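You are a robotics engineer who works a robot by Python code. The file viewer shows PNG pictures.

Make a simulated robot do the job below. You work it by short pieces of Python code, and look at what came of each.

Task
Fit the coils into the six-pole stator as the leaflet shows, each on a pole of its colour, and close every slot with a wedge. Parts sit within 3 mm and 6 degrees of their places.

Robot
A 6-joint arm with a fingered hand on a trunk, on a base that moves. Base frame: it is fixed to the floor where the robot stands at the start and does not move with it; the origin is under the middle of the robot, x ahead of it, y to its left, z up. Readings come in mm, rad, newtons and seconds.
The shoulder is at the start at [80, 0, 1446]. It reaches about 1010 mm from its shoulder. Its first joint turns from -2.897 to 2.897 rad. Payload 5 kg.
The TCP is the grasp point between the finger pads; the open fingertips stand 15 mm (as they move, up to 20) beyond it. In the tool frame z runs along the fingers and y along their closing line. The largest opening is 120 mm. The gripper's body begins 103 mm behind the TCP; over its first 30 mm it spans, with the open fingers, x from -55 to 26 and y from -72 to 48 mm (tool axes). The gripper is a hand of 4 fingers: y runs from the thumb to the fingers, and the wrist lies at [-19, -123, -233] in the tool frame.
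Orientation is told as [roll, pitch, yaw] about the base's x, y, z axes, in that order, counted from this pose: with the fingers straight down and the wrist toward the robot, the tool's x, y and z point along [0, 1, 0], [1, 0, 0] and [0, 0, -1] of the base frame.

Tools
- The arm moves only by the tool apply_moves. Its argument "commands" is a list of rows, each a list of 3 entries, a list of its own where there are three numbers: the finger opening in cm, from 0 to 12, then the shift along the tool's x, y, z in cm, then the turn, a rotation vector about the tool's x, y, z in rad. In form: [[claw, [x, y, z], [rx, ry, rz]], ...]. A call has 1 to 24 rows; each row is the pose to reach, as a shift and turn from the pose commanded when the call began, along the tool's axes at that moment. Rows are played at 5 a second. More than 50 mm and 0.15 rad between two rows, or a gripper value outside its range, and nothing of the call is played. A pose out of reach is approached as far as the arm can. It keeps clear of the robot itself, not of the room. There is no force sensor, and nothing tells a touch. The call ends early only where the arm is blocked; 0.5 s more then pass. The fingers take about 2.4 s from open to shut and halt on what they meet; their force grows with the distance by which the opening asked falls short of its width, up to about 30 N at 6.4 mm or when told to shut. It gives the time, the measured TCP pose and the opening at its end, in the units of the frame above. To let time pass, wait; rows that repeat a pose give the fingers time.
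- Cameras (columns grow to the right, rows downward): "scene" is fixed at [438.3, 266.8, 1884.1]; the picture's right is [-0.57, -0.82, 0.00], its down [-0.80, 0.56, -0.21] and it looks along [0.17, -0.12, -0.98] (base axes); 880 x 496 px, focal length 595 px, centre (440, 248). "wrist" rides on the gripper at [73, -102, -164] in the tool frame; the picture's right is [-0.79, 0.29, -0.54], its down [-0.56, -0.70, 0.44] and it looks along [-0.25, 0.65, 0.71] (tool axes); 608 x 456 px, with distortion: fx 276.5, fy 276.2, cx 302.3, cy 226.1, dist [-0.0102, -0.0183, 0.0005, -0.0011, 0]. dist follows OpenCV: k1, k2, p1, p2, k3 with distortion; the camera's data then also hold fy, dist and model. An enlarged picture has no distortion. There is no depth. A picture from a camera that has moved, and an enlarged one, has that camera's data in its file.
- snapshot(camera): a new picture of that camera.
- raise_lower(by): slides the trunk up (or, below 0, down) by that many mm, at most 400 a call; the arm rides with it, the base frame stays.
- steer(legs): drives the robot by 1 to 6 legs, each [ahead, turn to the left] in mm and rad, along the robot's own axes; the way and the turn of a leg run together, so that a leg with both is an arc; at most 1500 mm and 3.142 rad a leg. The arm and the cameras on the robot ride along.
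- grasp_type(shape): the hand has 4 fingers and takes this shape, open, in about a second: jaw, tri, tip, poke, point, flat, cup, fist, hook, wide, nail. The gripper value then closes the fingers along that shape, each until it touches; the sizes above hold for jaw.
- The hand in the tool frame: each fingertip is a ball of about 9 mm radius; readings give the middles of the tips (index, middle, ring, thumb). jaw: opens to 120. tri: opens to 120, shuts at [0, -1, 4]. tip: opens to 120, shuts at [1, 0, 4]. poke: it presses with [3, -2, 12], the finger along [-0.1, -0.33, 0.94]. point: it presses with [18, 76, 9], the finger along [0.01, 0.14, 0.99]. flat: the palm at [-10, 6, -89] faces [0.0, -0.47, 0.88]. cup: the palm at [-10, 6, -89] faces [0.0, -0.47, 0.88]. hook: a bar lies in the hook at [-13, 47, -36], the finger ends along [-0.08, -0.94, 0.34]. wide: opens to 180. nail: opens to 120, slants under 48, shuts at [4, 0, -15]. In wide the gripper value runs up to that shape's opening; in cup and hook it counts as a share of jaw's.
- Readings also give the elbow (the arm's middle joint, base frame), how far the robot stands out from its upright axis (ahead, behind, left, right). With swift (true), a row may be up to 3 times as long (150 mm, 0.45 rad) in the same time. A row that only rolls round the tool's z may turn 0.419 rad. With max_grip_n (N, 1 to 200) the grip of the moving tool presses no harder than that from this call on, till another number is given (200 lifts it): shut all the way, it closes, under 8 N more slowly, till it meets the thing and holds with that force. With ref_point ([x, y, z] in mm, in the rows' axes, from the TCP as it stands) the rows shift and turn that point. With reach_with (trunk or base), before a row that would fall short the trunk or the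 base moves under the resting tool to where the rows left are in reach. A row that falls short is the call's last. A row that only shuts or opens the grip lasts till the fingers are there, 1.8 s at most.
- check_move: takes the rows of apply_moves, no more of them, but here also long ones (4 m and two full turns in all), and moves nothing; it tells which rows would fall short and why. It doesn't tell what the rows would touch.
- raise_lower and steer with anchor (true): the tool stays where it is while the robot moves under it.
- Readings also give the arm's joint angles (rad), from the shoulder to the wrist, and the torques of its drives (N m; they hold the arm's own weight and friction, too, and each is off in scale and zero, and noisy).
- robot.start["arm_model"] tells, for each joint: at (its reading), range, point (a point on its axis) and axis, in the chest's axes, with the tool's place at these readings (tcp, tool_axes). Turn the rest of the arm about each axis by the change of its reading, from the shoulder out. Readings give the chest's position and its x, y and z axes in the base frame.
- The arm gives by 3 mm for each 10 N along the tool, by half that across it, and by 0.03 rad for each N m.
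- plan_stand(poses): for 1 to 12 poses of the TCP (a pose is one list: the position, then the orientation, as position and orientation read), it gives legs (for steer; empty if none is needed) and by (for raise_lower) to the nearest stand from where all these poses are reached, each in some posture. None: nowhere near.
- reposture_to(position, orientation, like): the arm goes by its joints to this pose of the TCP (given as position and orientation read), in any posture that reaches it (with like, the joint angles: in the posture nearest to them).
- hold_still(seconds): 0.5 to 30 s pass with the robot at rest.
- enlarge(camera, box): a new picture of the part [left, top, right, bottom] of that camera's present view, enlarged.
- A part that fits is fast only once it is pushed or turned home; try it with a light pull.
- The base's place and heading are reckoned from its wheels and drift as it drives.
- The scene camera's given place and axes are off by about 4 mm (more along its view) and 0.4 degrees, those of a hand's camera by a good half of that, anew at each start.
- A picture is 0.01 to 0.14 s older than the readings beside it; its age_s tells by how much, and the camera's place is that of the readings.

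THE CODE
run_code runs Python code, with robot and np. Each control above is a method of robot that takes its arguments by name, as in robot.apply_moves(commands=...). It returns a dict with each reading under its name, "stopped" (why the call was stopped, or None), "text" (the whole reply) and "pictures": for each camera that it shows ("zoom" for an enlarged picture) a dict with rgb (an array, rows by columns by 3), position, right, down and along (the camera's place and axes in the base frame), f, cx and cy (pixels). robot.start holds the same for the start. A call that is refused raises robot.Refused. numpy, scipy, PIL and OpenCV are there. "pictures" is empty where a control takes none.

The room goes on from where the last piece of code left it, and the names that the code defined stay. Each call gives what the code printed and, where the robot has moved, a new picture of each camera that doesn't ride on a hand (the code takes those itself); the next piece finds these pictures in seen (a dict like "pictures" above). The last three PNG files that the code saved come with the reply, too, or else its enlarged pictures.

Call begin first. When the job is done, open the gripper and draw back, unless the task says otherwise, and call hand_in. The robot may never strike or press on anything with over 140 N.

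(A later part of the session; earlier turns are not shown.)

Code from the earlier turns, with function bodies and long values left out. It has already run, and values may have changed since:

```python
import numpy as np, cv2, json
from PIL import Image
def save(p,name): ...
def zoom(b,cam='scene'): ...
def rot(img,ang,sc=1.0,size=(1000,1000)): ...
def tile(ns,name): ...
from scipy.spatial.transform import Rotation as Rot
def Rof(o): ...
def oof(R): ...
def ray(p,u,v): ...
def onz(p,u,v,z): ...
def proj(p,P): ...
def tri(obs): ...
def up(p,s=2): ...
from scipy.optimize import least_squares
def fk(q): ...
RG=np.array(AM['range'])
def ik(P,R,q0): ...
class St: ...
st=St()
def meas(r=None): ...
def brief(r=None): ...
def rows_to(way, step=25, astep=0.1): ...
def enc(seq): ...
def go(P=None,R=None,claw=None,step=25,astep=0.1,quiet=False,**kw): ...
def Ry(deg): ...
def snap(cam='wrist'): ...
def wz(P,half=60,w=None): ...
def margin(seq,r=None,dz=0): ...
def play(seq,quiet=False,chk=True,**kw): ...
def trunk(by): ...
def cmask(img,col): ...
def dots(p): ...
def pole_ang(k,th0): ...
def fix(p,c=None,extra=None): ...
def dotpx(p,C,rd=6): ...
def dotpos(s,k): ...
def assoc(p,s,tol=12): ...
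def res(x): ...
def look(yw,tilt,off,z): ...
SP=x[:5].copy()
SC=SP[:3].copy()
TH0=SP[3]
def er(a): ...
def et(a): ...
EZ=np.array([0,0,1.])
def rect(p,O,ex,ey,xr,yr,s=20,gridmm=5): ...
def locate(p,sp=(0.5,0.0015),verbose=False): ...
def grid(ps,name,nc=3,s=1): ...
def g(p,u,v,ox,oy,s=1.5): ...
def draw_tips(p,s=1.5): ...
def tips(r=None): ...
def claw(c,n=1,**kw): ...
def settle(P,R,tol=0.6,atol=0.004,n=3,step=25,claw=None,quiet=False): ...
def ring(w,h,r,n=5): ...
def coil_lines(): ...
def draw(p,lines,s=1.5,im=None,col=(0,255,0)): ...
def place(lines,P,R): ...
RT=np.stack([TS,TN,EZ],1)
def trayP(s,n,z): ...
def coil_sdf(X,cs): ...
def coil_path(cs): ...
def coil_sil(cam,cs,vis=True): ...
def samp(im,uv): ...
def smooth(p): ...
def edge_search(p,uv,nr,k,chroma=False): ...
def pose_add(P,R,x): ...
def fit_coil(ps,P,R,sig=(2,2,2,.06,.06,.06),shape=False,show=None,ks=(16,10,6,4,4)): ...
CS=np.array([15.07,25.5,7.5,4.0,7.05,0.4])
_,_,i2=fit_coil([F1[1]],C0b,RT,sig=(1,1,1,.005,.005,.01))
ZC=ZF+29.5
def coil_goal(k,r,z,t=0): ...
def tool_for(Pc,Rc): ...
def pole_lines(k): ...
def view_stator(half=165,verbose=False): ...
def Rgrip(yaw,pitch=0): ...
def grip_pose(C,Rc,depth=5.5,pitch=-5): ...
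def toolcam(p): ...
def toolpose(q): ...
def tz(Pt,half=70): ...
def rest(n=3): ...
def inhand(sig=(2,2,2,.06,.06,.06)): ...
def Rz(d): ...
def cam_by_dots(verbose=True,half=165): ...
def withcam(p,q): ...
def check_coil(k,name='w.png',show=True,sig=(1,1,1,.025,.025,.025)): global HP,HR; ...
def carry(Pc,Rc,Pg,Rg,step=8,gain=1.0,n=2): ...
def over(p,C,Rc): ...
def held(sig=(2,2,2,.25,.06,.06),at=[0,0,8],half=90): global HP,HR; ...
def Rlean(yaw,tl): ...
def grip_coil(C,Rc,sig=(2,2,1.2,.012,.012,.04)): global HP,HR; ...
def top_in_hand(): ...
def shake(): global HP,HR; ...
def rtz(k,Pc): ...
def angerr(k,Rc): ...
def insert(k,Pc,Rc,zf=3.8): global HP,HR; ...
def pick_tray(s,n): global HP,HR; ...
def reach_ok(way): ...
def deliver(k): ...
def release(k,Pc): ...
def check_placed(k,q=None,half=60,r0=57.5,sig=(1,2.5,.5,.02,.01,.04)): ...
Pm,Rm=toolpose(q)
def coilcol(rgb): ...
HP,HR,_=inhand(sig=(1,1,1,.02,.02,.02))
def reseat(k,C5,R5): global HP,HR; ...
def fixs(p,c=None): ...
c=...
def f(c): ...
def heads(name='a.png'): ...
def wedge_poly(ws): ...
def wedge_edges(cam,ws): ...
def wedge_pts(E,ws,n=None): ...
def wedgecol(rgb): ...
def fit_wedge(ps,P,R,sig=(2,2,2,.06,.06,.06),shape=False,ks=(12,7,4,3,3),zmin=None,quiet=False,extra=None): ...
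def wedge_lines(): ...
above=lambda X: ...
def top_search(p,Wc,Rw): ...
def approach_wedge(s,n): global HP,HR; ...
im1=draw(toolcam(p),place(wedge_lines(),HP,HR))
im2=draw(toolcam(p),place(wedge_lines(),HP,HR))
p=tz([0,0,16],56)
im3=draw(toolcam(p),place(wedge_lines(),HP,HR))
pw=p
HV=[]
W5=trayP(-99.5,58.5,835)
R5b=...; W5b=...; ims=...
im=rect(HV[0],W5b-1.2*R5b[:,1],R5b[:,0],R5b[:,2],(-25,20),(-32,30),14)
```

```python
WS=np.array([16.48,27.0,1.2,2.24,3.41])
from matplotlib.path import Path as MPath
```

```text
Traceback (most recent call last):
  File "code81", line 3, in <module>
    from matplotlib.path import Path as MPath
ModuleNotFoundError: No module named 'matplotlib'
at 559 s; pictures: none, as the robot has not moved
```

```python
WS=np.array([16.48,27.0,1.2,2.24,3.41])
def norm_xy(p,uv): return np.c_[(uv[:,0]-p['cx'])/p['f'],(uv[:,1]-p['cy'])/p['f']]
def dirs(p,uv):
    n=norm_xy(p,uv); d=np.array(p['along'])+n[:,:1]*np.array(p['right'])+n[:,1:]*np.array(p['down']); return d
def to_poly(p,pts):  # polygon in a picture -> directions in the tool frame
    return dirs(toolcam(p),(np.array(pts,float)+.5)/1.5-.5)
THUMB=to_poly(pw,[(360,440),(366,375),(390,315),(445,278),(480,268),(522,243),(590,263),(640,268),(720,262),(780,0),(2000,-600),(2500,1500),(900,1200),(655,652),(415,552),(400,515),(374,497)])
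FING=to_poly(pw,[(335,170),(350,100),(400,40),(400,-100),(500,-600),(2000,-600),(720,300),(560,300),(350,240)])
def inpoly(p,poly,uv):
    q=toolcam(p); c=proj(q,q['position']+poly).astype(np.float32)
    return np.array([cv2.pointPolygonTest(c,(float(u),float(v)),False)>=0 for u,v in uv])
def coil_hides(cam,X):
    v=cam-X; v/=v[:,2:3]; hs=np.arange(0.5,60,1.0); pts=X[:,None,:]+hs[None,:,None]*v[:,None,:]; hid=np.zeros(len(X),bool)
    for kk in range(6):
        Pc,Rc=coil_goal(kk,57.3,ZC); hid|=coil_sdf((pts-Pc)@Rc,CS).min(1)<1.2
    return hid
def gen_edges(p,uv,nr,k):
    im=smooth(p); ts=np.arange(-k,k+.01,.5); Sm=samp(im,uv[:,None,:]+ts[None,:,None]*nr[:,None,:]); Lg=np.sqrt(Sm+5)
    G=np.linalg.norm(Lg[:,2:]-Lg[:,:-2],axis=-1); ts=ts[1:-1]
    pk=np.zeros(G.shape,bool); pk[:,1:-1]=(G[:,1:-1]>=G[:,:-2])&(G[:,1:-1]>=G[:,2:])
    # sub-pixel on the linear picture
    Gl=np.linalg.norm(Sm[:,2:]-Sm[:,:-2],axis=-1)
    return im,ts,G,Gl,pk
def pick_edge(uv,nr,ts,G,Gl,good,k,thr):
    sc=G*good*np.exp(-.5*(ts/(.6*k))**2); i=np.clip(sc.argmax(1),2,len(ts)-3); ar=np.arange(len(i))
    w=np.stack([Gl[ar,i+j] for j in range(-2,3)],1); w=w-w.min(1,keepdims=True)+1e-6; sub=(w*np.arange(-2,3)).sum(1)/w.sum(1)
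    return uv+(ts[i]+.5*sub)[:,None]*nr,sc[ar,i]>thr
PROF=[(48.0,10),(46.75,10),(47.75,8.2),(45.1,6.6),(43.1,10),(41.5,10),(40,8.5)]
def pole_pts(sp=0.8):
    o=PROF+[(r,-t) for r,t in PROF[::-1]]; X=[];N=[];Tg=[]
    for kk in range(6):
        a=pole_ang(kk,TH0)
        for (r0,t0),(r1,t1) in zip(o[:-1],o[1:]):
            L=np.hypot(r1-r0,t1-t0); d=np.array([r1-r0,t1-t0])/L
            if L<1.4: continue
            for s_ in np.linspace(.6,L-.6,max(2,int(L/sp))):
                X.append(SC+(r0+d[0]*s_)*er(a)+(t0+d[1]*s_)*et(a)); Tg.append(d[0]*er(a)+d[1]*et(a)); N.append(d[1]*er(a)-d[0]*et(a))
    return np.array(X),np.array(Tg),np.array(N)
PX,PT,PN=pole_pts()
def polecol(c): return (c[...,0]>50)&(c[...,1]<.86*c[...,0])&(c[...,1]>.62*c[...,0])&(c[...,2]>.45*c[...,0])
def wedge_hull(p,Wc,Rw):
    uv=proj(p,np.vstack(place(wedge_lines(),Wc,Rw))).astype(np.float32); return cv2.convexHull(uv)
def cam_by_poles(q,pics,wedges=(),held=None,ks=(8,4,3),hand=True,verbose=True):
    """q: big picture with camera from the dots; pics: further pictures from the same place"""
    ob=[o for o in assoc(q,SP,3) if np.linalg.norm(dotpx(q,dotpos(SP,o[0]))-o[1:])<1.5]; e=np.zeros(6)
    hid=coil_hides(q['position'],PX)
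    for k in ks:
        c=fix(q,e); data=[]
        for p in pics:
            p=withcam(p,c); uv=proj(p,PX); tg=proj(p,PX+.01*PT)-uv; nr=np.c_[-tg[:,1],tg[:,0]]; nr/=np.linalg.norm(nr,axis=1)[:,None]
            nr*=np.sign(((proj(p,PX+.01*PN)-uv)*nr).sum(1))[:,None]; h,w_=p['rgb'].shape[:2]
            ok=~hid&(uv[:,0]>k+3)&(uv[:,1]>k+3)&(uv[:,0]<w_-k-3)&(uv[:,1]<h-k-3)
            if hand: ok&=~inpoly(p,THUMB,uv)&~inpoly(p,FING,uv)
            ws=list(wedges)
            if held is not None: Pm,Rm=toolpose(c); ws.append((Pm+Rm@held[0],Rm@held[1]))
            for Wc,Rw in ws:
                H_=wedge_hull(p,Wc,Rw); ok&=np.array([cv2.pointPolygonTest(H_,(float(u),float(v)),True)<-5 for u,v in uv])
            im,ts,G,Gl,pk=gen_edges(p,uv,nr,k); pos=uv[:,None,:]+ts[None,:,None]*nr[:,None,:]
            ci=samp(im,pos-2.5*nr[:,None,:]); co=samp(im,pos+2.5*nr[:,None,:])
            m,g_=pick_edge(uv,nr,ts,G,Gl,pk&polecol(ci)&(co[...,0]<.85*ci[...,0]),k,.15); data.append((p,ok&g_,m,nr))
        def f(e):
            c=fix(q,e); out=[]
            for p,ok,m,nr in data:
                r_=((proj(withcam(p,c),PX[ok])-m[ok])*nr[ok]).sum(1); cc=max(.7,k/5); out.append(np.sign(r_)*cc*np.sqrt(np.log1p((r_/cc)**2))/1.0)
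            for kk,u,v in ob: out.append((dotpx(c,dotpos(SP,kk))-[u,v])/.3)
            return np.concatenate(out+[e[:3]/1.0,e[3:]/.002])
        s=least_squares(f,e,x_scale=[1,1,1,.005,.005,.005]); e=s.x
    if verbose: print('poles: e',e.round(3),'pts',[int(d[1].sum()) for d in data],'dots',len(ob),'rms %.2f'%np.sqrt(np.mean(s.fun**2)))
    st.pdata=data
    return fix(q,e)
def fit_held(p,hp,hr,sig=(.7,.7,.7,.02,.02,.02),ks=(10,6,3,3),cam=None,quiet=False,buried=False):
    """wedge in the tool frame; cam: the camera in the base frame, for what the stator hides"""
    q=toolcam(p); x=np.zeros(6); sig=np.array(sig,float)
    for k in ks:
        Pp,Rp=pose_add(hp,hr,x); E=wedge_edges(Rp.T@(q['position']-Pp),WS); X,Tg,S=wedge_pts(E,WS); W_=X@Rp.T+Pp
        uv=proj(q,W_); tg=proj(q,W_+.01*Tg@Rp.T)-uv; nr=np.c_[-tg[:,1],tg[:,0]]; nr/=np.linalg.norm(nr,axis=1)[:,None]
        nr*=np.sign(((uv-proj(q,Pp))*nr).sum(1))[:,None]; ok=~inpoly(p,THUMB,uv)
        if cam is not None:
            Pm,Rm=toolpose(cam); B=W_@Rm.T+Pm; ok&=~coil_hides(cam['position'],B)
            ok&=(B[:,2]>SC[2]+0.3)|((np.abs(X[:,0])<6)&(B[:,2]>SC[2]-6))
        im,ts,G,Gl,pk=gen_edges(q,uv,nr,k); pos=uv[:,None,:]+ts[None,:,None]*nr[:,None,:]
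        ci=samp(im,pos-2.5*nr[:,None,:]); co=samp(im,pos+2.5*nr[:,None,:])
        wc=lambda c:(c[...,0]>35)&(c[...,1]<c[...,0]*1.10)&(c[...,1]>c[...,0]*.85)&(c[...,2]>c[...,0]*.68)
        good=pk&wc(ci)&np.where(S[:,None],True,wc(co)&(co[...,1]>ci[...,1]))
        # an outline must not be taken for the inner edge next to it
        good&=np.where(S[:,None],~(wedgecol(co)&(co[...,1]>ci[...,1])&wedgecol(ci)),True)
        m,g_=pick_edge(uv,nr,ts,G,Gl,good,k,.10); ok&=g_
        def f(x):
            Pp,Rp=pose_add(hp,hr,x); r_=((proj(q,X[ok]@Rp.T+Pp)-m[ok])*nr[ok]).sum(1); c=max(.6,k/5)
            return np.r_[np.sign(r_)*c*np.sqrt(np.log1p((r_/c)**2))/.8,x/sig]
        s=least_squares(f,x,x_scale=[1,1,1,.03,.03,.03]); x=s.x
    Pp,Rp=pose_add(hp,hr,x); sd=np.sqrt(np.diag(np.linalg.inv(s.jac.T@s.jac)))
    if not quiet: print('held: shift',x[:3].round(2),'turn',np.degrees(x[3:]).round(1),'sd',sd[:3].round(2),np.degrees(sd[3:]).round(1),'pts',int(ok.sum()),'rms %.2f'%np.sqrt(np.mean(s.fun**2)))
    im=bright(up(p,1.5)); dotsplot(im,proj(q,X@Rp.T+Pp),ok)
    return Pp,Rp,im
def bright(im,g=1.5): return np.clip(im.astype(float)*g,0,255).astype(np.uint8)
def dotsplot(im,uv,ok,c1=(0,255,0),c2=(0,160,255)):
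    for q,o in zip(uv,ok):
        if o or c2 is not None: cv2.circle(im,tuple(int(t) for t in np.round(((q+.5)*1.5-.5)*16)),14,c1 if o else c2,-1,cv2.LINE_AA,4)
HP0,HR0=HP-0.5*HR[:,2],HR
hp,hr,im=fit_held(pw,HP0,HR0,sig=(1.5,1.5,1.5,.06,.06,.06),ks=(20,12,6,3,3)); print(hp,hr.round(3),hp+27*hr[:,2],hp-27*hr[:,2])
hp2,hr2,im2=fit_held(tz([0,0,16],56),hp,hr)
grid([im,im2],'w.png',2)
```

```text
held: shift [-0.27 -0.21  0.05] turn [-3.3  1.3  2.3] sd [0.25 0.49 0.82] [0.2 0.1 0.1] pts 151 rms 0.46
[ 0.04804592 -1.60744093 22.28443946] [[-0.999  0.032 -0.016]
 [ 0.03   0.994  0.106]
 [ 0.02   0.105 -0.994]] [-0.39729294  1.24554502 -4.56071177] [ 0.49338479 -4.46042688 49.12959069]
held: shift [-0.02 -0.02  0.04] turn [-0.   0.1  0.2] sd [0.19 0.35 0.52] [0.1 0.1 0.2] pts 154 rms 0.62
at 559 s; pictures: w.png
```

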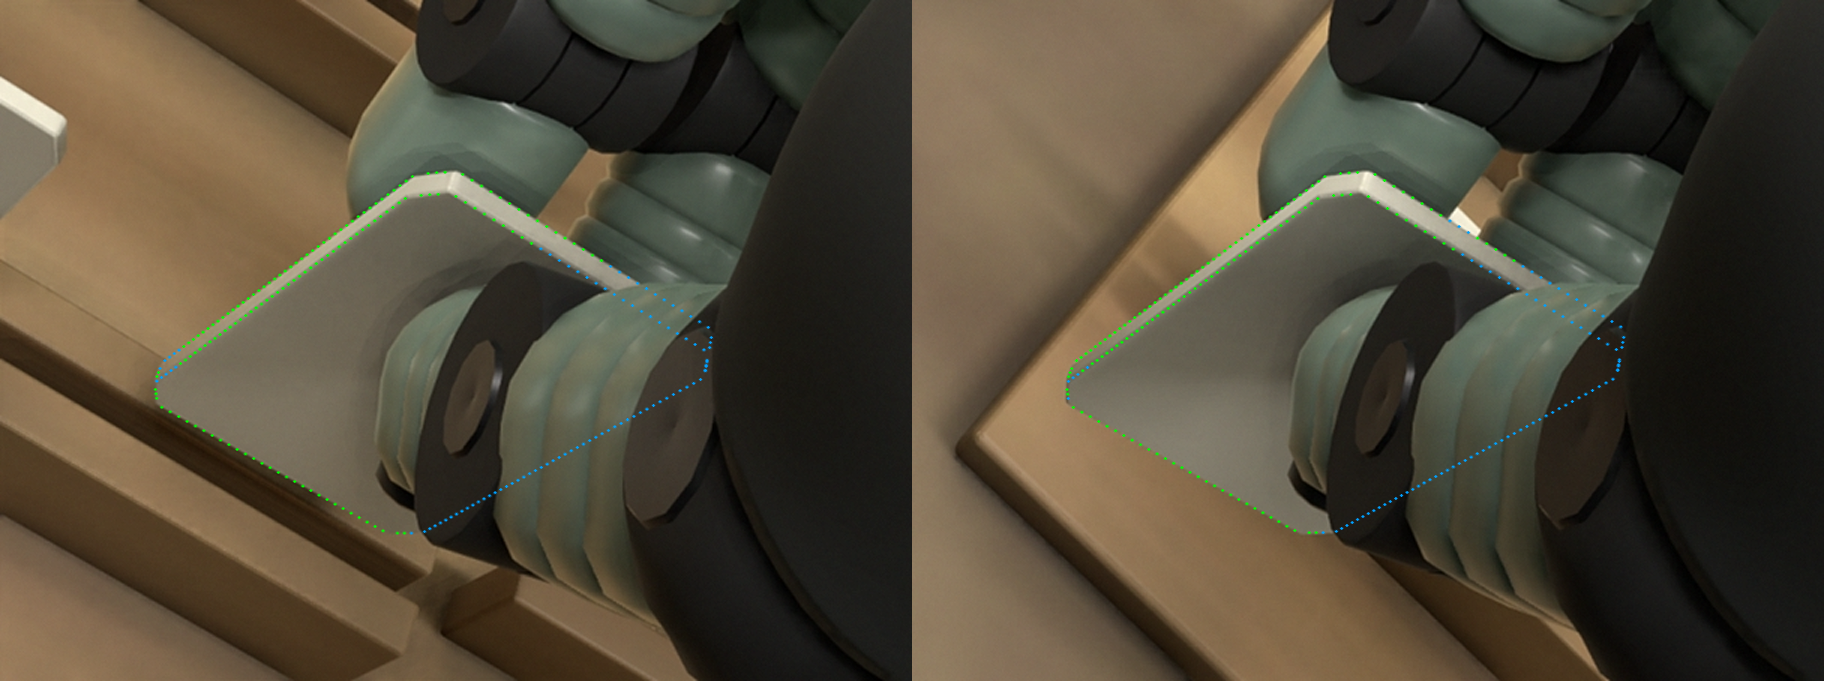

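```python
import inspect
HP,HR=hp2,hr2
PH=[TH0+30+60*k for k in range(6)]
RG_=43.9
def slotP(ph,r=RG_,t=0,z=0): 
    a=np.radians(ph); return np.array([SC[0]+r*np.cos(a)-t*np.sin(a),SC[1]+r*np.sin(a)+t*np.cos(a),z])
def slotR(ph,out=True):
    a=np.radians(ph); y=np.array([np.cos(a),np.sin(a),0])*(1 if out else -1); return np.stack([np.cross(y,EZ),y,EZ],1)
def slotco(ph,P):
    a=np.radians(ph); d=P-SC; return np.array([d[0]*np.cos(a)+d[1]*np.sin(a),-d[0]*np.sin(a)+d[1]*np.cos(a),P[2]])
for ph in PH:
  for out in (True,False):
    res=[]
    for zf in (880,862,833):
        P,R=tool_for(slotP(ph,z=zf+27),slotR(ph,out))
        yaw=((ph-(0 if out else 180))+120)%360-120
        mid=Rgrip((35+yaw)/2,-4.5)
        seq=rows_to([(np.r_[st.P[:2],935],None,None),((st.P+P)/2*[1,1,0]+[0,0,935],mid,None),(np.r_[P[:2],935],R,None),(P,R,None)],40,.15)
        m,e,q=margin(seq); res.append('%.2f/%.1f'%(m,e))
    print('%.1f'%ph,out,'yaw %.0f'%yaw,res,q.round(2))
```

```text
30.6 True yaw 31 ['0.57/0.0', '0.57/0.0', '0.57/0.0'] [-0.24  0.04  0.    1.52 -0.09 -0.81  0.11]
30.6 False yaw 211 ['-0.07/29.6', '-0.08/35.1', '-0.08/44.5'] [-0.25  0.9   0.    0.21  0.07 -1.68 -3.08]
90.6 True yaw 91 ['0.57/0.0', '0.57/0.0', '0.57/0.0'] [-0.05  0.21  0.    1.3   0.72 -1.24 -1.31]
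90.6 False yaw -89 ['0.03/0.0', '0.03/0.0', '0.03/8.0'] [-0.53  0.85  0.    0.21 -0.44 -1.65  2.54]
150.6 True yaw 151 ['0.09/0.0', '0.09/0.0', '0.09/0.0'] [-0.1   0.54  0.    0.79  0.62 -1.76 -2.19]
150.6 False yaw -29 ['0.36/0.0', '0.36/0.0', '0.36/0.0'] [-0.65  0.15  0.    1.39 -0.75 -1.53  1.55]
210.6 True yaw 211 ['-0.16/0.0', '-0.16/0.0', '-0.16/0.8'] [-0.26  0.84  0.    0.21  0.08 -1.79 -3.07]
210.6 False yaw 31 ['0.57/0.0', '0.57/0.0', '0.57/0.0'] [-0.25 -0.17  0.    1.74 -0.1  -0.82  0.12]
270.6 True yaw -89 ['-0.05/0.0', '-0.05/0.0', '-0.05/0.0'] [-0.42  0.51  0.    0.84 -0.53 -1.9   2.31]
270.6 False yaw 91 ['0.51/0.0', '0.51/0.0', '0.51/0.0'] [ 0.14  0.15  0.    1.39  0.74 -1.38 -1.44]
330.6 True yaw -29 ['0.50/0.0', '0.50/0.0', '0.50/0.0'] [-0.45  0.19  0.    1.33 -0.75 -1.39  1.42]
330.6 False yaw 151 ['0.15/0.0', '0.15/0.0', '0.15/7.8'] [ 0.02  0.85  0.    0.21  0.55 -1.56 -2.43]
at 559 s; pictures: none, as the robot has not moved
```

```python
PH=[np.degrees(TH0)+30+60*k for k in range(6)]
for ph in PH:
  for out in (True,False):
    res=[]
    for zf in (880,862,833):
        P,R=tool_for(slotP(ph,z=zf+27),slotR(ph,out))
        yaw=((ph-(0 if out else 180))+140)%360-140
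        mid=Rgrip((35+yaw)/2,-4.5)
        seq=rows_to([(np.r_[st.P[:2],935],None,None),((st.P+P)/2*[1,1,0]+[0,0,935],mid,None),(np.r_[P[:2],935],R,None),(P,R,None)],40,.15)
        m,e,q=margin(seq); res.append('%.2f/%.1f'%(m,e))
    print('%.1f'%ph,out,'yaw %.0f'%yaw,res,q.round(2))
print(RG)
```

```text
64.7 True yaw 65 ['0.57/0.0', '0.57/0.0', '0.57/0.0'] [-0.11  0.11  0.    1.44  0.52 -0.97 -0.83]
64.7 False yaw -115 ['0.00/17.0', '0.00/22.7', '0.00/32.3'] [-0.41  0.88  0.    0.21 -0.23 -1.68  2.81]
124.7 True yaw 125 ['0.30/0.0', '0.30/0.0', '0.30/0.0'] [-0.05  0.39  0.    1.04  0.74 -1.58 -1.81]
124.7 False yaw -55 ['0.14/0.0', '0.14/0.0', '0.14/0.0'] [-0.63  0.39  0.    1.03 -0.69 -1.74  1.95]
184.7 True yaw 185 ['-0.09/0.0', '-0.09/0.0', '-0.09/0.0'] [-0.18  0.74  0.    0.42  0.34 -1.83 -2.71]
184.7 False yaw 5 ['0.55/0.0', '0.55/0.0', '0.55/0.0'] [-0.51 -0.1   0.    1.67 -0.6  -1.08  0.94]
244.7 True yaw -115 ['-0.15/0.0', '-0.15/0.0', '-0.15/0.0'] [-0.36  0.66  0.    0.57 -0.28 -1.93  2.73]
244.7 False yaw 65 ['0.57/0.0', '0.57/0.0', '0.57/0.0'] [ 0.05 -0.05  0.    1.62  0.59 -1.07 -0.98]
304.7 True yaw -55 ['0.22/0.0', '0.22/0.0', '0.22/0.0'] [-0.46  0.32  0.    1.15 -0.73 -1.66  1.79]
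304.7 False yaw 125 ['0.23/0.0', '0.23/0.0', '0.23/0.0'] [ 0.1   0.48  0.    0.89  0.71 -1.64 -1.97]
364.7 True yaw 5 ['0.57/0.0', '0.57/0.0', '0.57/0.0'] [-0.36  0.07  0.    1.49 -0.53 -0.99  0.8 ]
364.7 False yaw 185 ['0.09/22.2', '0.09/27.8', '0.09/37.3'] [-0.13  0.89  0.    0.21  0.29 -1.64 -2.79]
[[-2.86234  2.86234]
 [-1.15192  2.16421]
 [ 0.       0.     ]
 [ 0.03491  2.56563]
 [-2.86234  2.86234]
 [-2.00713  2.00713]
 [-3.00197  3.00197]]
at 559 s; pictures: none, as the robot has not moved
```

```python
ph=PH[0]; out=True
P,R=tool_for(slotP(ph,z=880+27),slotR(ph,out))
go(np.r_[st.P[:2],935],step=10,quiet=True)
go(np.r_[P[:2],935],R,step=18,astep=.06,quiet=True)
go(P,R,step=6,quiet=True); rest(3); brief()
placed=[]
q=cam_by_dots(); p=tz([0,0,30],70); 
c=cam_by_poles(q,[p],wedges=placed,held=(HP,HR))
hp,hr,im=fit_held(p,HP,HR,cam=c)
Pm,Rm=toolpose(c); print('tool vis - cmd',(Pm-st.P).round(2),np.degrees(Rot.from_matrix(Rm@st.R.T).as_rotvec()).round(2))
Wc=Pm+Rm@hp; Rw=Rm@hr
print('foot',slotco(ph,Wc-27*Rw[:,2]).round(2),'rot',np.degrees(Rot.from_matrix(slotR(ph,out).T@Rw).as_rotvec()).round(2))
pc=withcam(p,c)
i2=draw(pc,sum([pole_lines(k) for k in range(6)],[]),1.5,bright(up(p,1.5)))
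grid([im,i2],'a.png',2,1); Image.fromarray(q['rgb']).save('b.png')
```

```text
!! t: 559.5
position: [614.4, 262.7, 925.4]
orientation: [-0.004, -0.079, 0.592]
opening: 0.5
shape: tri
fingertips: [[12.7, 5.8, 5.4], [-10.1, 6.8, 4.1], [-33.3, -4.7, -78.6], [0.1, -11.0, 2.7]]
joint angles: [0.407, -0.288, 0.0, 1.97, 0.469, -1.121, -0.749]
joint torques: [-0.21, 5.91, -0.14, 9.68, 1.05, 0.93, 0.28]
elbow: [169.3, 192.2, 1147.4]
out of reach, approached as far as the arm can: row 1 (row 1: the arm would meet the robot's body; short by 4.0 mm and 0.0 rad)
joints allow a turn about the tool's z of: [0.0, -1.571]
trunk travel left (down, up): [-829.0, 11.0]
robot x, y, heading: [170.1, 161.2, 0.33]
stands out: [511.0, 296.0, 338.0, 338.0]
chest position: [169.9, 159.7, 1548.5]
chest axes: [[0.9449, 0.3273, 0.0001], [-0.3273, 0.9449, 0.0], [-0.0001, 0.0, 1.0]]
Traceback (most recent call last):
  File "code87", line 3, in <module>
    go(np.r_[st.P[:2],935],step=10,quiet=True)
    ~~^^^^^^^^^^^^^^^^^^^^^^^^^^^^^^^^^^^^^^^^
  File "code8", line 37, in go
    return play(rows_to([(P,R,claw)],step,astep),quiet,**kw)
  File "code10", line 15, in play
    return _play(seq,quiet,**kw)
  File "code8", line 33, in play
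    raise RuntimeError('move fell short')
RuntimeError: move fell short
at 560 s; pictures: scene
```

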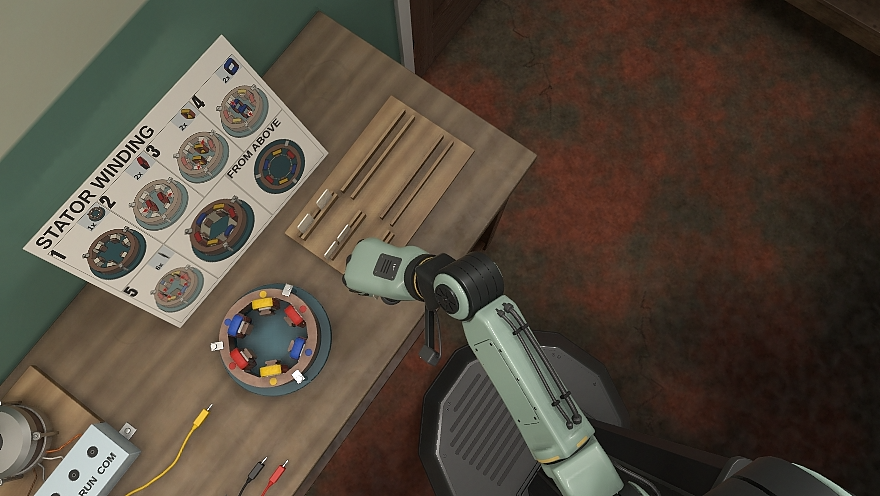

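```python
print(st.P, meas()[0])
P,R=tool_for(slotP(ph,z=880+27),slotR(ph,out))
way=[(np.array([640,310,924.]),Rgrip(35,-4.5),None),(np.array([660,360,933.]),Rgrip(45,-4.5),None),(np.r_[P[:2],933],R,None),(P,R,None)]
print(reach_ok(way))
```

```text
[614.4 262.7 925.4] [614.4 262.7 925.4]
True
at 560 s; pictures: scene
```

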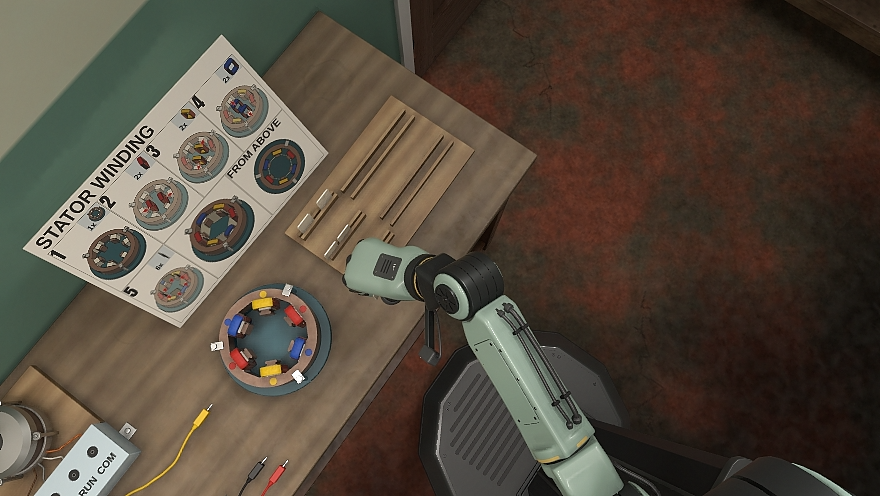

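```python
play(rows_to(way[:3],18,.06),quiet=True)
go(P,R,step=6,quiet=True); rest(3); brief()
placed=[]
def look(ph,out,zc=30,half=70,upd=True,save=True):
    global HP,HR
    q=cam_by_dots(verbose=False); p=tz([0,0,zc],half); 
    c=cam_by_poles(q,[p],wedges=placed,held=(HP,HR))
    hp,hr,im=fit_held(p,HP,HR,cam=c)
    Pm,Rm=toolpose(c); print('tool vis - cmd',(Pm-st.P).round(2),np.degrees(Rot.from_matrix(Rm@st.R.T).as_rotvec()).round(2))
    Wc=Pm+Rm@hp; Rw=Rm@hr
    print('foot',slotco(ph,Wc-27*Rw[:,2]).round(2),'rot',np.degrees(Rot.from_matrix(slotR(ph,out).T@Rw).as_rotvec()).round(2),'torq',st.r['joint torques'])
    pc=withcam(p,c)
    i2=draw(pc,sum([pole_lines(k) for k in range(6)],[]),1.5,bright(up(p,1.5)))
    if save: grid([im,i2],'a.png',2,1)
    if upd: HP,HR=hp,hr
    st.pc=pc; st.c=c
    return Wc,Rw
Wc,Rw=look(ph,out); Image.fromarray(st.big['rgb']).save('b.png')
```

```text
t 564.4 pos [681.0, 502.6, 929.4] ori [-0.01, -0.11, 1.099] open 0.0 err [1.1 0.2 0.1] [0.0068 0.0055 0.0029] stopped None
poles: e [-0.136 -0.005  0.217  0.001 -0.    -0.001] pts [94] dots 1 rms 0.29
held: shift [-0.07 -0.25 -0.14] turn [-0.2 -0.7  0.4] sd [0.19 0.34 0.51] [0.1 0.1 0.2] pts 127 rms 0.35
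tool vis - cmd [1.36 0.91 0.45] [0.35 0.21 0.15]
foot [ 45.15  -0.8  880.31] rot [ 0.03 -0.34  0.53] torq [-0.59, 14.65, -0.12, 9.86, 1.08, 1.02, 0.28]
at 564 s; pictures: scene, a.png, b.png
```

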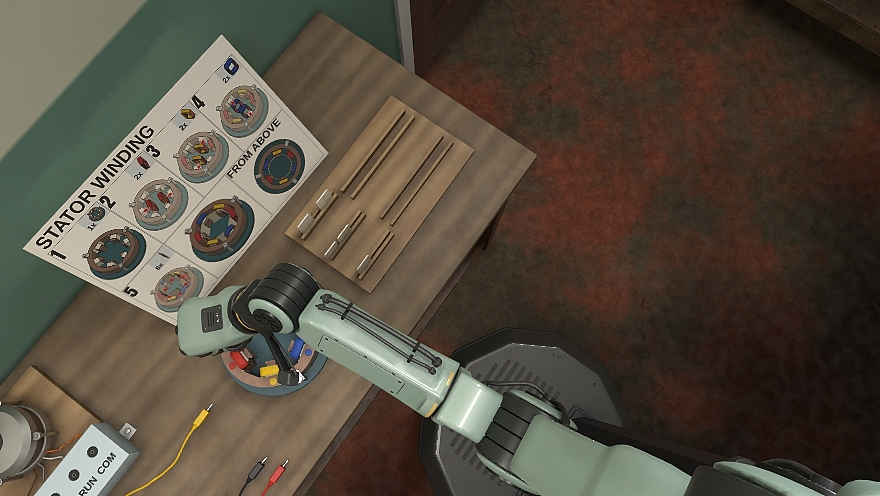

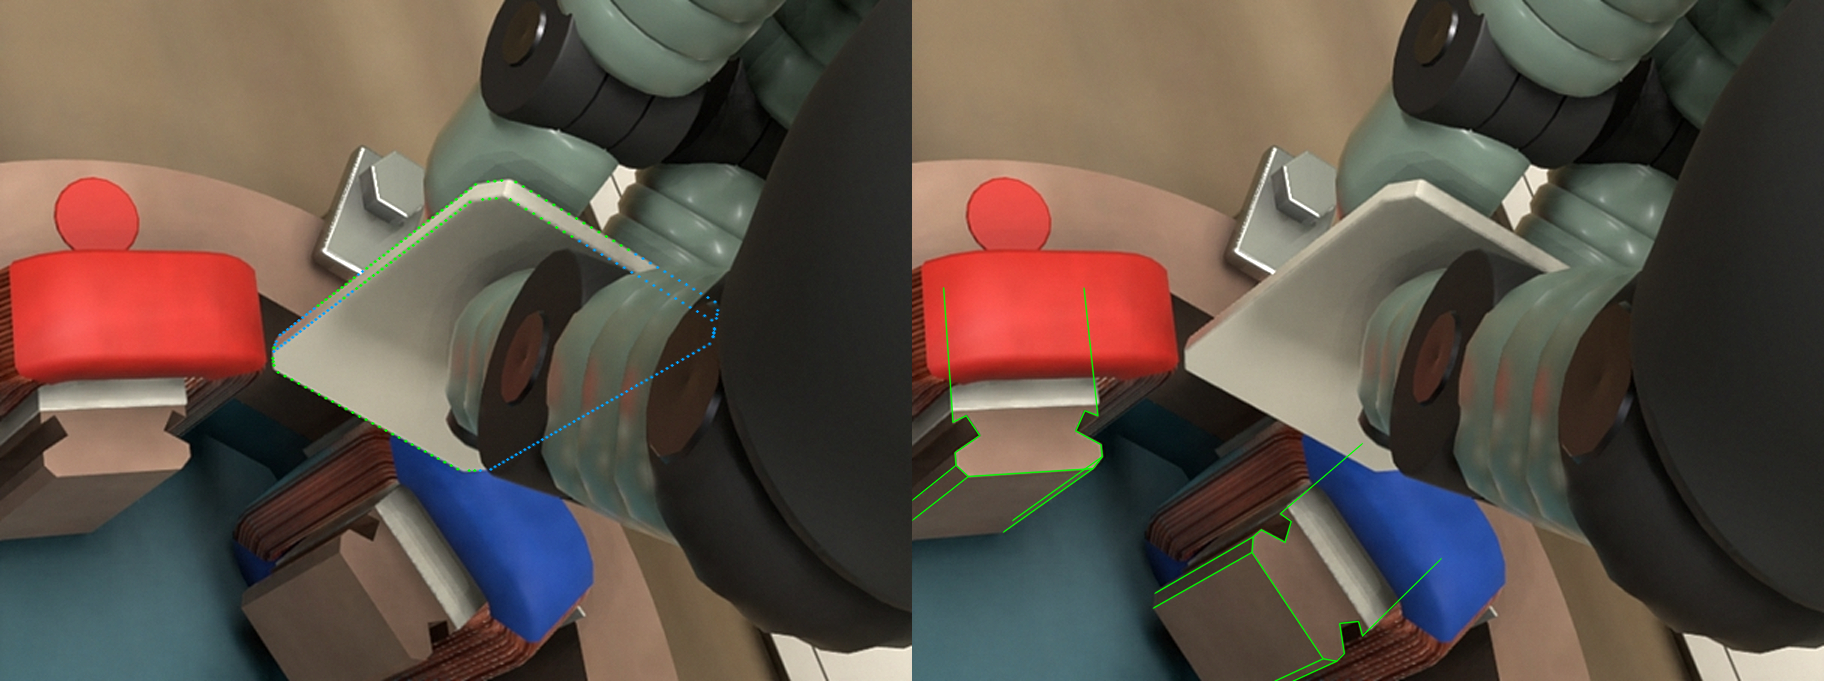

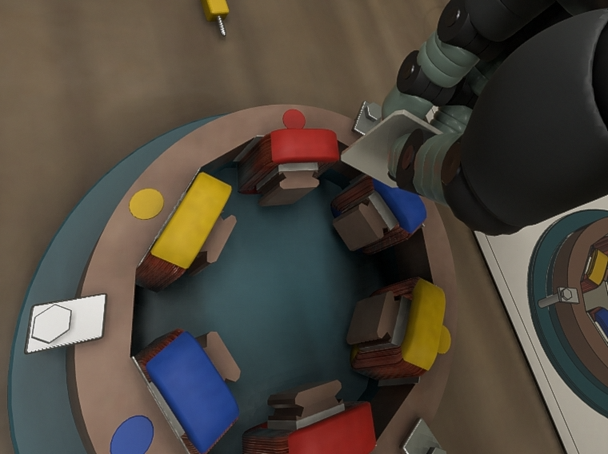

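```python
def look(ph,out,zc=30,half=70,upd=True,save=True):
    global HP,HR
    q=cam_by_dots(verbose=False); p=tz([0,0,zc],half); m=wz(SC,95)
    c=cam_by_poles(q,[p,m],wedges=placed,held=(HP,HR))
    hp,hr,im=fit_held(p,HP,HR,cam=c)
    Pm,Rm=toolpose(c); print('tool vis - cmd',(Pm-st.P).round(2),np.degrees(Rot.from_matrix(Rm@st.R.T).as_rotvec()).round(2))
    Wc=Pm+Rm@hp; Rw=Rm@hr
    print('foot',slotco(ph,Wc-27*Rw[:,2]).round(2),'rot',np.degrees(Rot.from_matrix(slotR(ph,out).T@Rw).as_rotvec()).round(2),'torq',st.r['joint torques'])
    pc=withcam(p,c)
    i2=draw(pc,sum([pole_lines(k) for k in range(6)],[]),1.5,bright(up(p,1.5)))
    if save: grid([im,i2],'a.png',2,1)
    if upd: HP,HR=hp,hr
    st.pc=pc; st.c=c; st.m=withcam(m,c)
    return Wc,Rw
carry(Wc,Rw,slotP(ph,z=864+27),slotR(ph,out),step=4,n=2)
Wc,Rw=look(ph,out,zc=36,half=56)
carry(Wc,Rw,slotP(ph,z=858+27),slotR(ph,out),step=3,n=2)
Wc,Rw=look(ph,out,zc=36,half=56)
Image.fromarray(draw(st.m,sum([pole_lines(k) for k in range(6)],[]),1.5,bright(up(st.m,1.5)))).save('b.png')
```

```text
poles: e [ 0.304 -0.479 -1.156 -0.     0.001  0.001] pts [89, 229] dots 1 rms 0.31
held: shift [ 0.39 -0.01  0.12] turn [-0.  -0.7 -0.1] sd [0.19 0.36 0.53] [0.1 0.1 0.2] pts 112 rms 0.42
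tool vis - cmd [1.16 1.22 0.17] [ 0.23 -0.05  0.11]
foot [ 44.07  -0.63 863.86] rot [-0.03 -0.98 -0.11] torq [-0.48, 14.36, -0.15, 9.77, 1.09, 0.99, 0.3]
poles: e [ 0.18  -0.331 -0.858  0.001  0.    -0.   ] pts [77, 222] dots 1 rms 0.29
held: shift [0.18 0.14 0.11] turn [0.4 1.3 0.1] sd [0.19 0.36 0.53] [0.1 0.1 0.2] pts 117 rms 0.45
tool vis - cmd [-0.12  0.55 -0.31] [0.53 0.13 0.  ]
foot [ 43.22   1.54 857.65] rot [0.55 1.57 0.04] torq [-0.41, 14.65, -0.16, 9.97, 1.1, 0.96, 0.26]
at 568 s; pictures: scene, a.png, b.png
```

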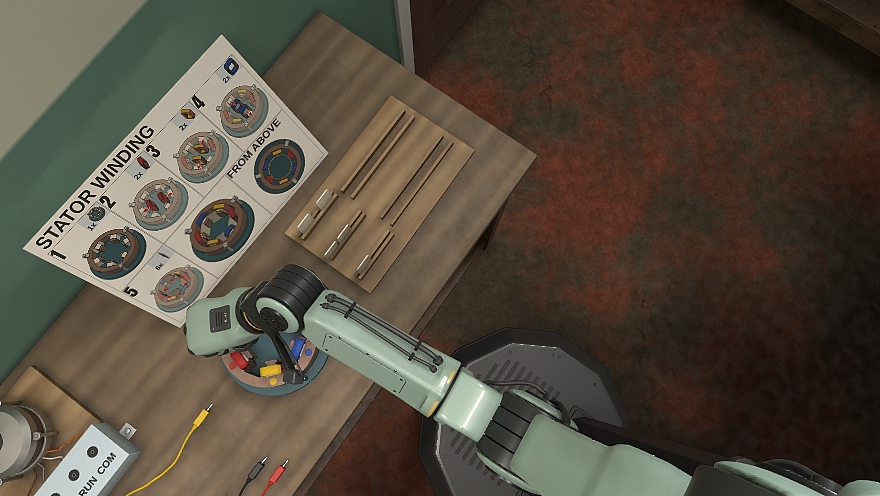

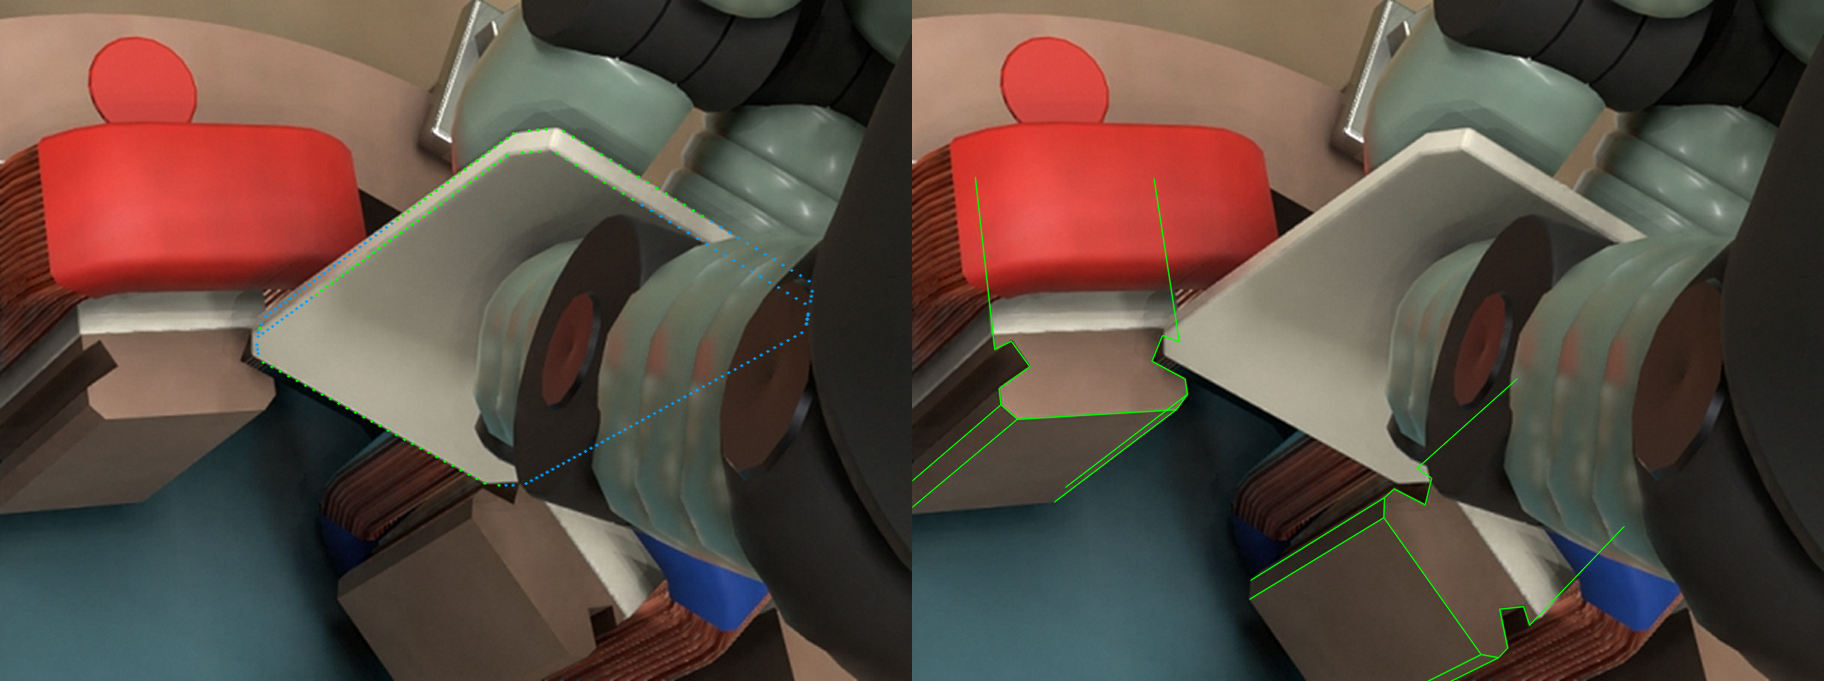

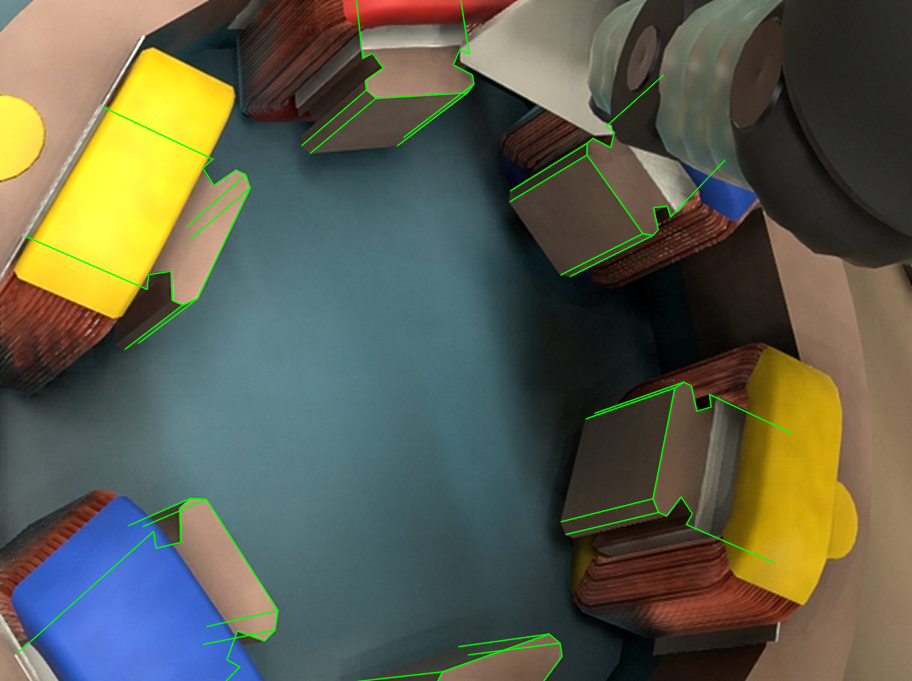

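```python
def closeups(ph,out,fits,c=None,half=24,s=1.5):
    c=c or st.c; Pm,Rm=toolpose(c); ims=[]
    for sg in (1,-1):
        p=withcam(wz(slotP(ph,t=13*sg,z=SC[2]+2),half),c)
        im=bright(up(p,s)); raw=im.copy()
        draw(p,sum([pole_lines(k) for k in range(6)],[]),s,im)
        for (hp,hr),col in zip(fits,[(255,0,255),(0,255,255)]):
            draw(p,place(wedge_lines(),Pm+Rm@hp,Rm@hr),s,im,col)
        ims+= [raw,im]
    return ims
grid(closeups(ph,out,[(hp2,hr2),(HP,HR)]),'a.png',2,1)
Pm,Rm=toolpose(st.c)
for hp,hr in [(hp2,hr2),(HP,HR)]:
    Wc=Pm+Rm@hp; Rw=Rm@hr
    print('foot',slotco(ph,Wc-27*Rw[:,2]).round(2),'rot',np.degrees(Rot.from_matrix(slotR(ph,out).T@Rw).as_rotvec()).round(2))
```

```text
foot [ 43.29   2.08 857.56] rot [ 0.41  1.66 -0.41]
foot [ 43.22   1.54 857.65] rot [0.55 1.57 0.04]
at 568 s; pictures: a.png
```

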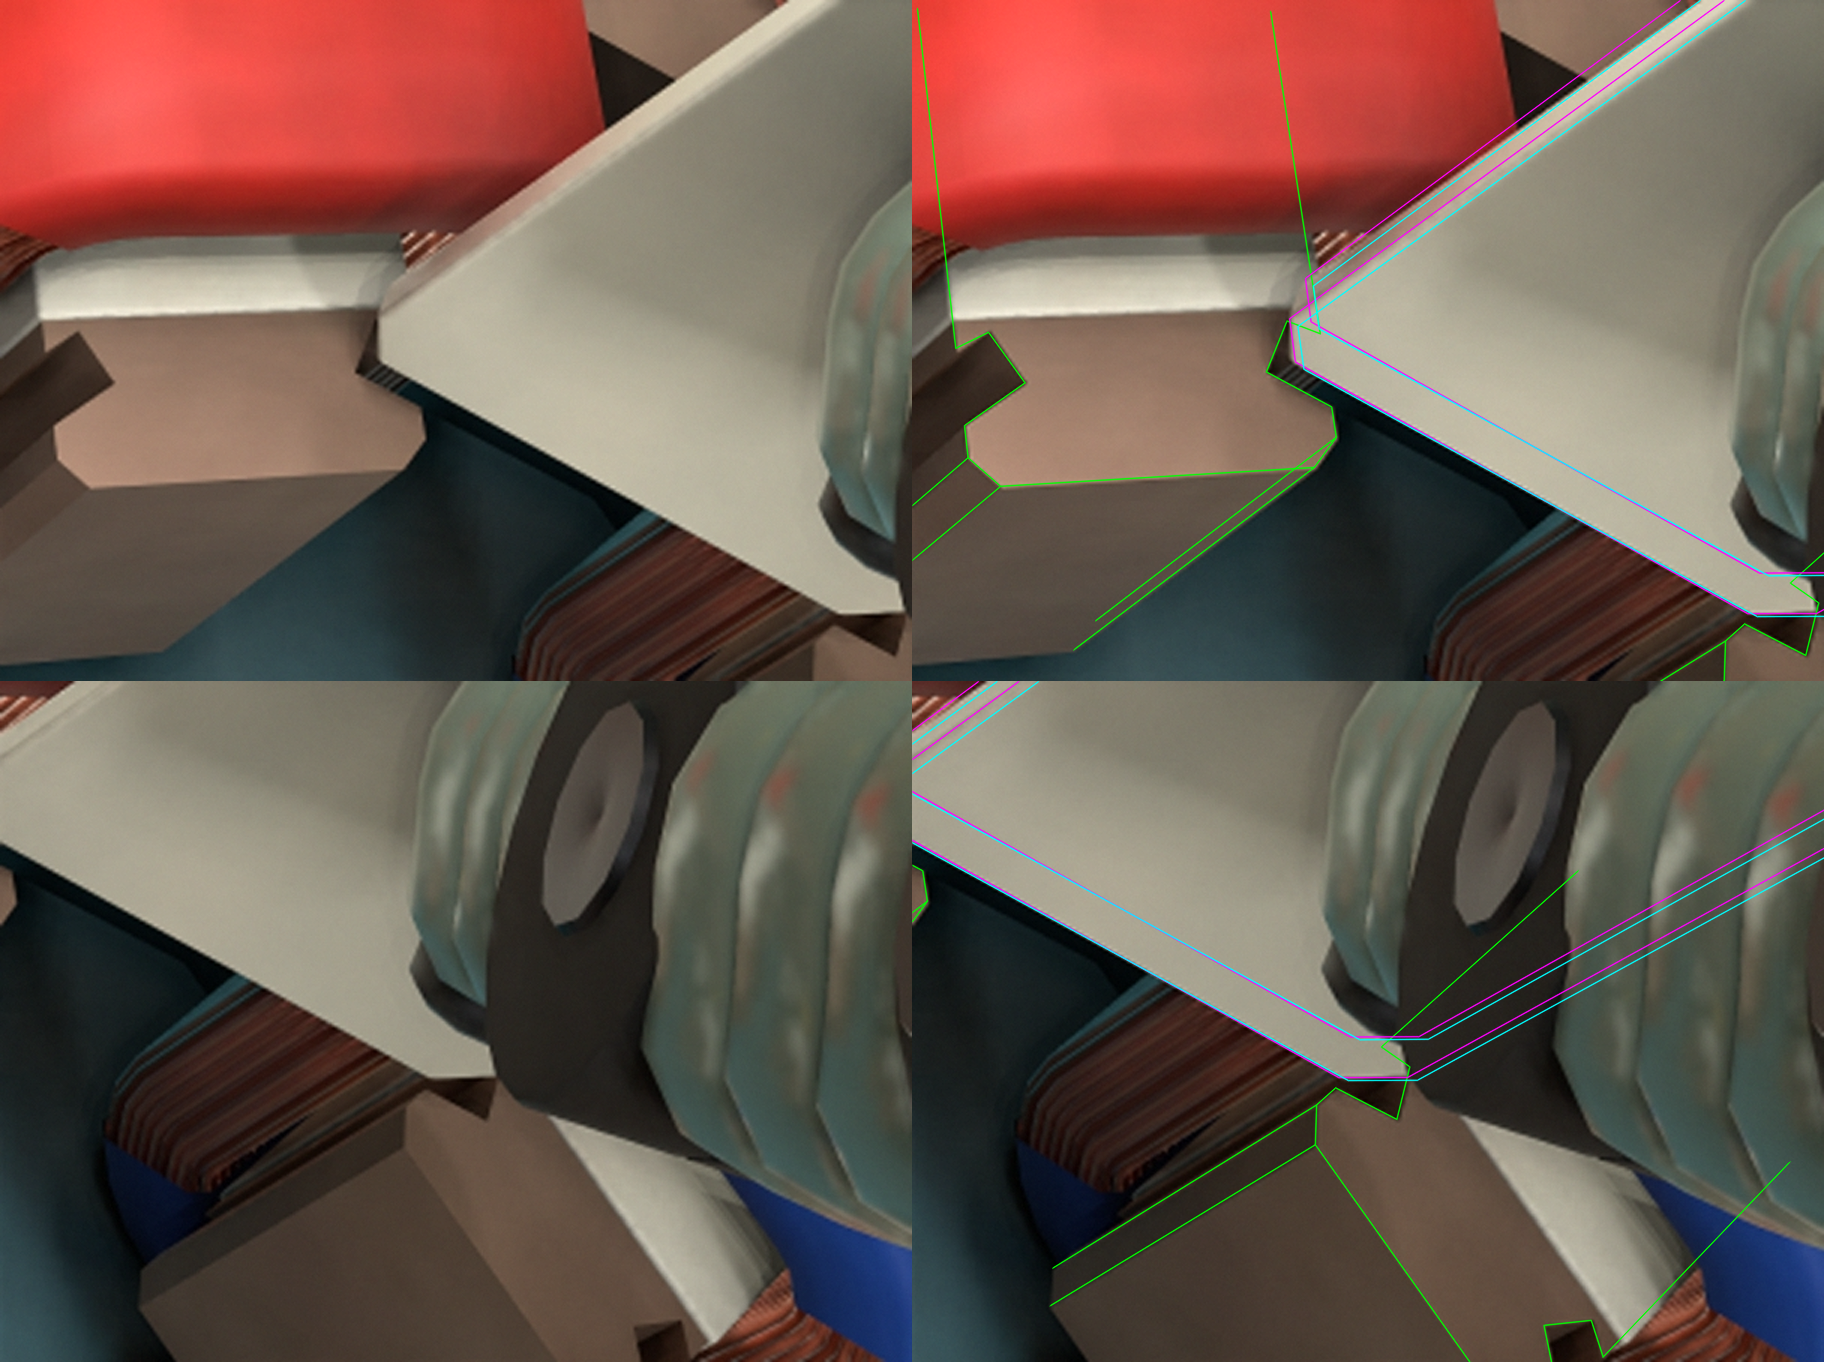

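```python
HP,HR=hp2,hr2
def look(ph,out,zc=36,half=56,save=True,fit=True):
    q=cam_by_dots(verbose=False); p=tz([0,0,zc],half); m=wz(SC,95)
    c=cam_by_poles(q,[p,m],wedges=placed,held=(HP,HR),verbose=False)
    Pm,Rm=toolpose(c); Wc=Pm+Rm@HP; Rw=Rm@HR
    print('vis-cmd',(Pm-st.P).round(2),'| foot',slotco(ph,Wc-27*Rw[:,2]).round(2),'rot',np.degrees(Rot.from_matrix(slotR(ph,out).T@Rw).as_rotvec()).round(2),'pts',[int(d[1].sum()) for d in st.pdata],'tq',st.r['joint torques'])
    st.pc=withcam(p,c); st.c=c; st.m=withcam(m,c)
    if fit:
        hp,hr,im=fit_held(p,HP,HR,cam=c,quiet=True,ks=(6,3,3)); st.hfit=(hp,hr)
        print('   in hand: foot moved',(HR.T@((hp-27*hr[:,2])-(HP-27*HR[:,2]))).round(2),'top',(HR.T@((hp+27*hr[:,2])-(HP+27*HR[:,2]))).round(2),'turn',np.degrees(Rot.from_matrix(HR.T@hr).as_rotvec()).round(1))
    if save:
        i2=draw(st.pc,sum([pole_lines(k) for k in range(6)],[]),1.5,bright(up(p,1.5))); draw(st.pc,place(wedge_lines(),Wc,Rw),1.5,i2,(255,0,255))
        grid([bright(up(p,1.5)),i2],'a.png',2,1)
    return Wc,Rw
Pm,Rm=toolpose(st.c); Wc=Pm+Rm@HP; Rw=Rm@HR
carry(Wc,Rw,slotP(ph,z=857.6+27),slotR(ph,out),step=3,n=3)
Wc,Rw=look(ph,out)
```

```text
vis-cmd [ 0.06  0.41 -0.52] | foot [ 43.52  -0.29 857.4 ] rot [-0.4  -0.09  0.12] pts [82, 222] tq [-0.55, 14.43, -0.25, 9.63, 1.04, 1.02, 0.26]
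   in hand: foot moved [-0.23 -0.1   0.15] top [ 0.47 -0.24  0.14] turn [0.2 0.7 0.9]
at 569 s; pictures: scene, a.png
```

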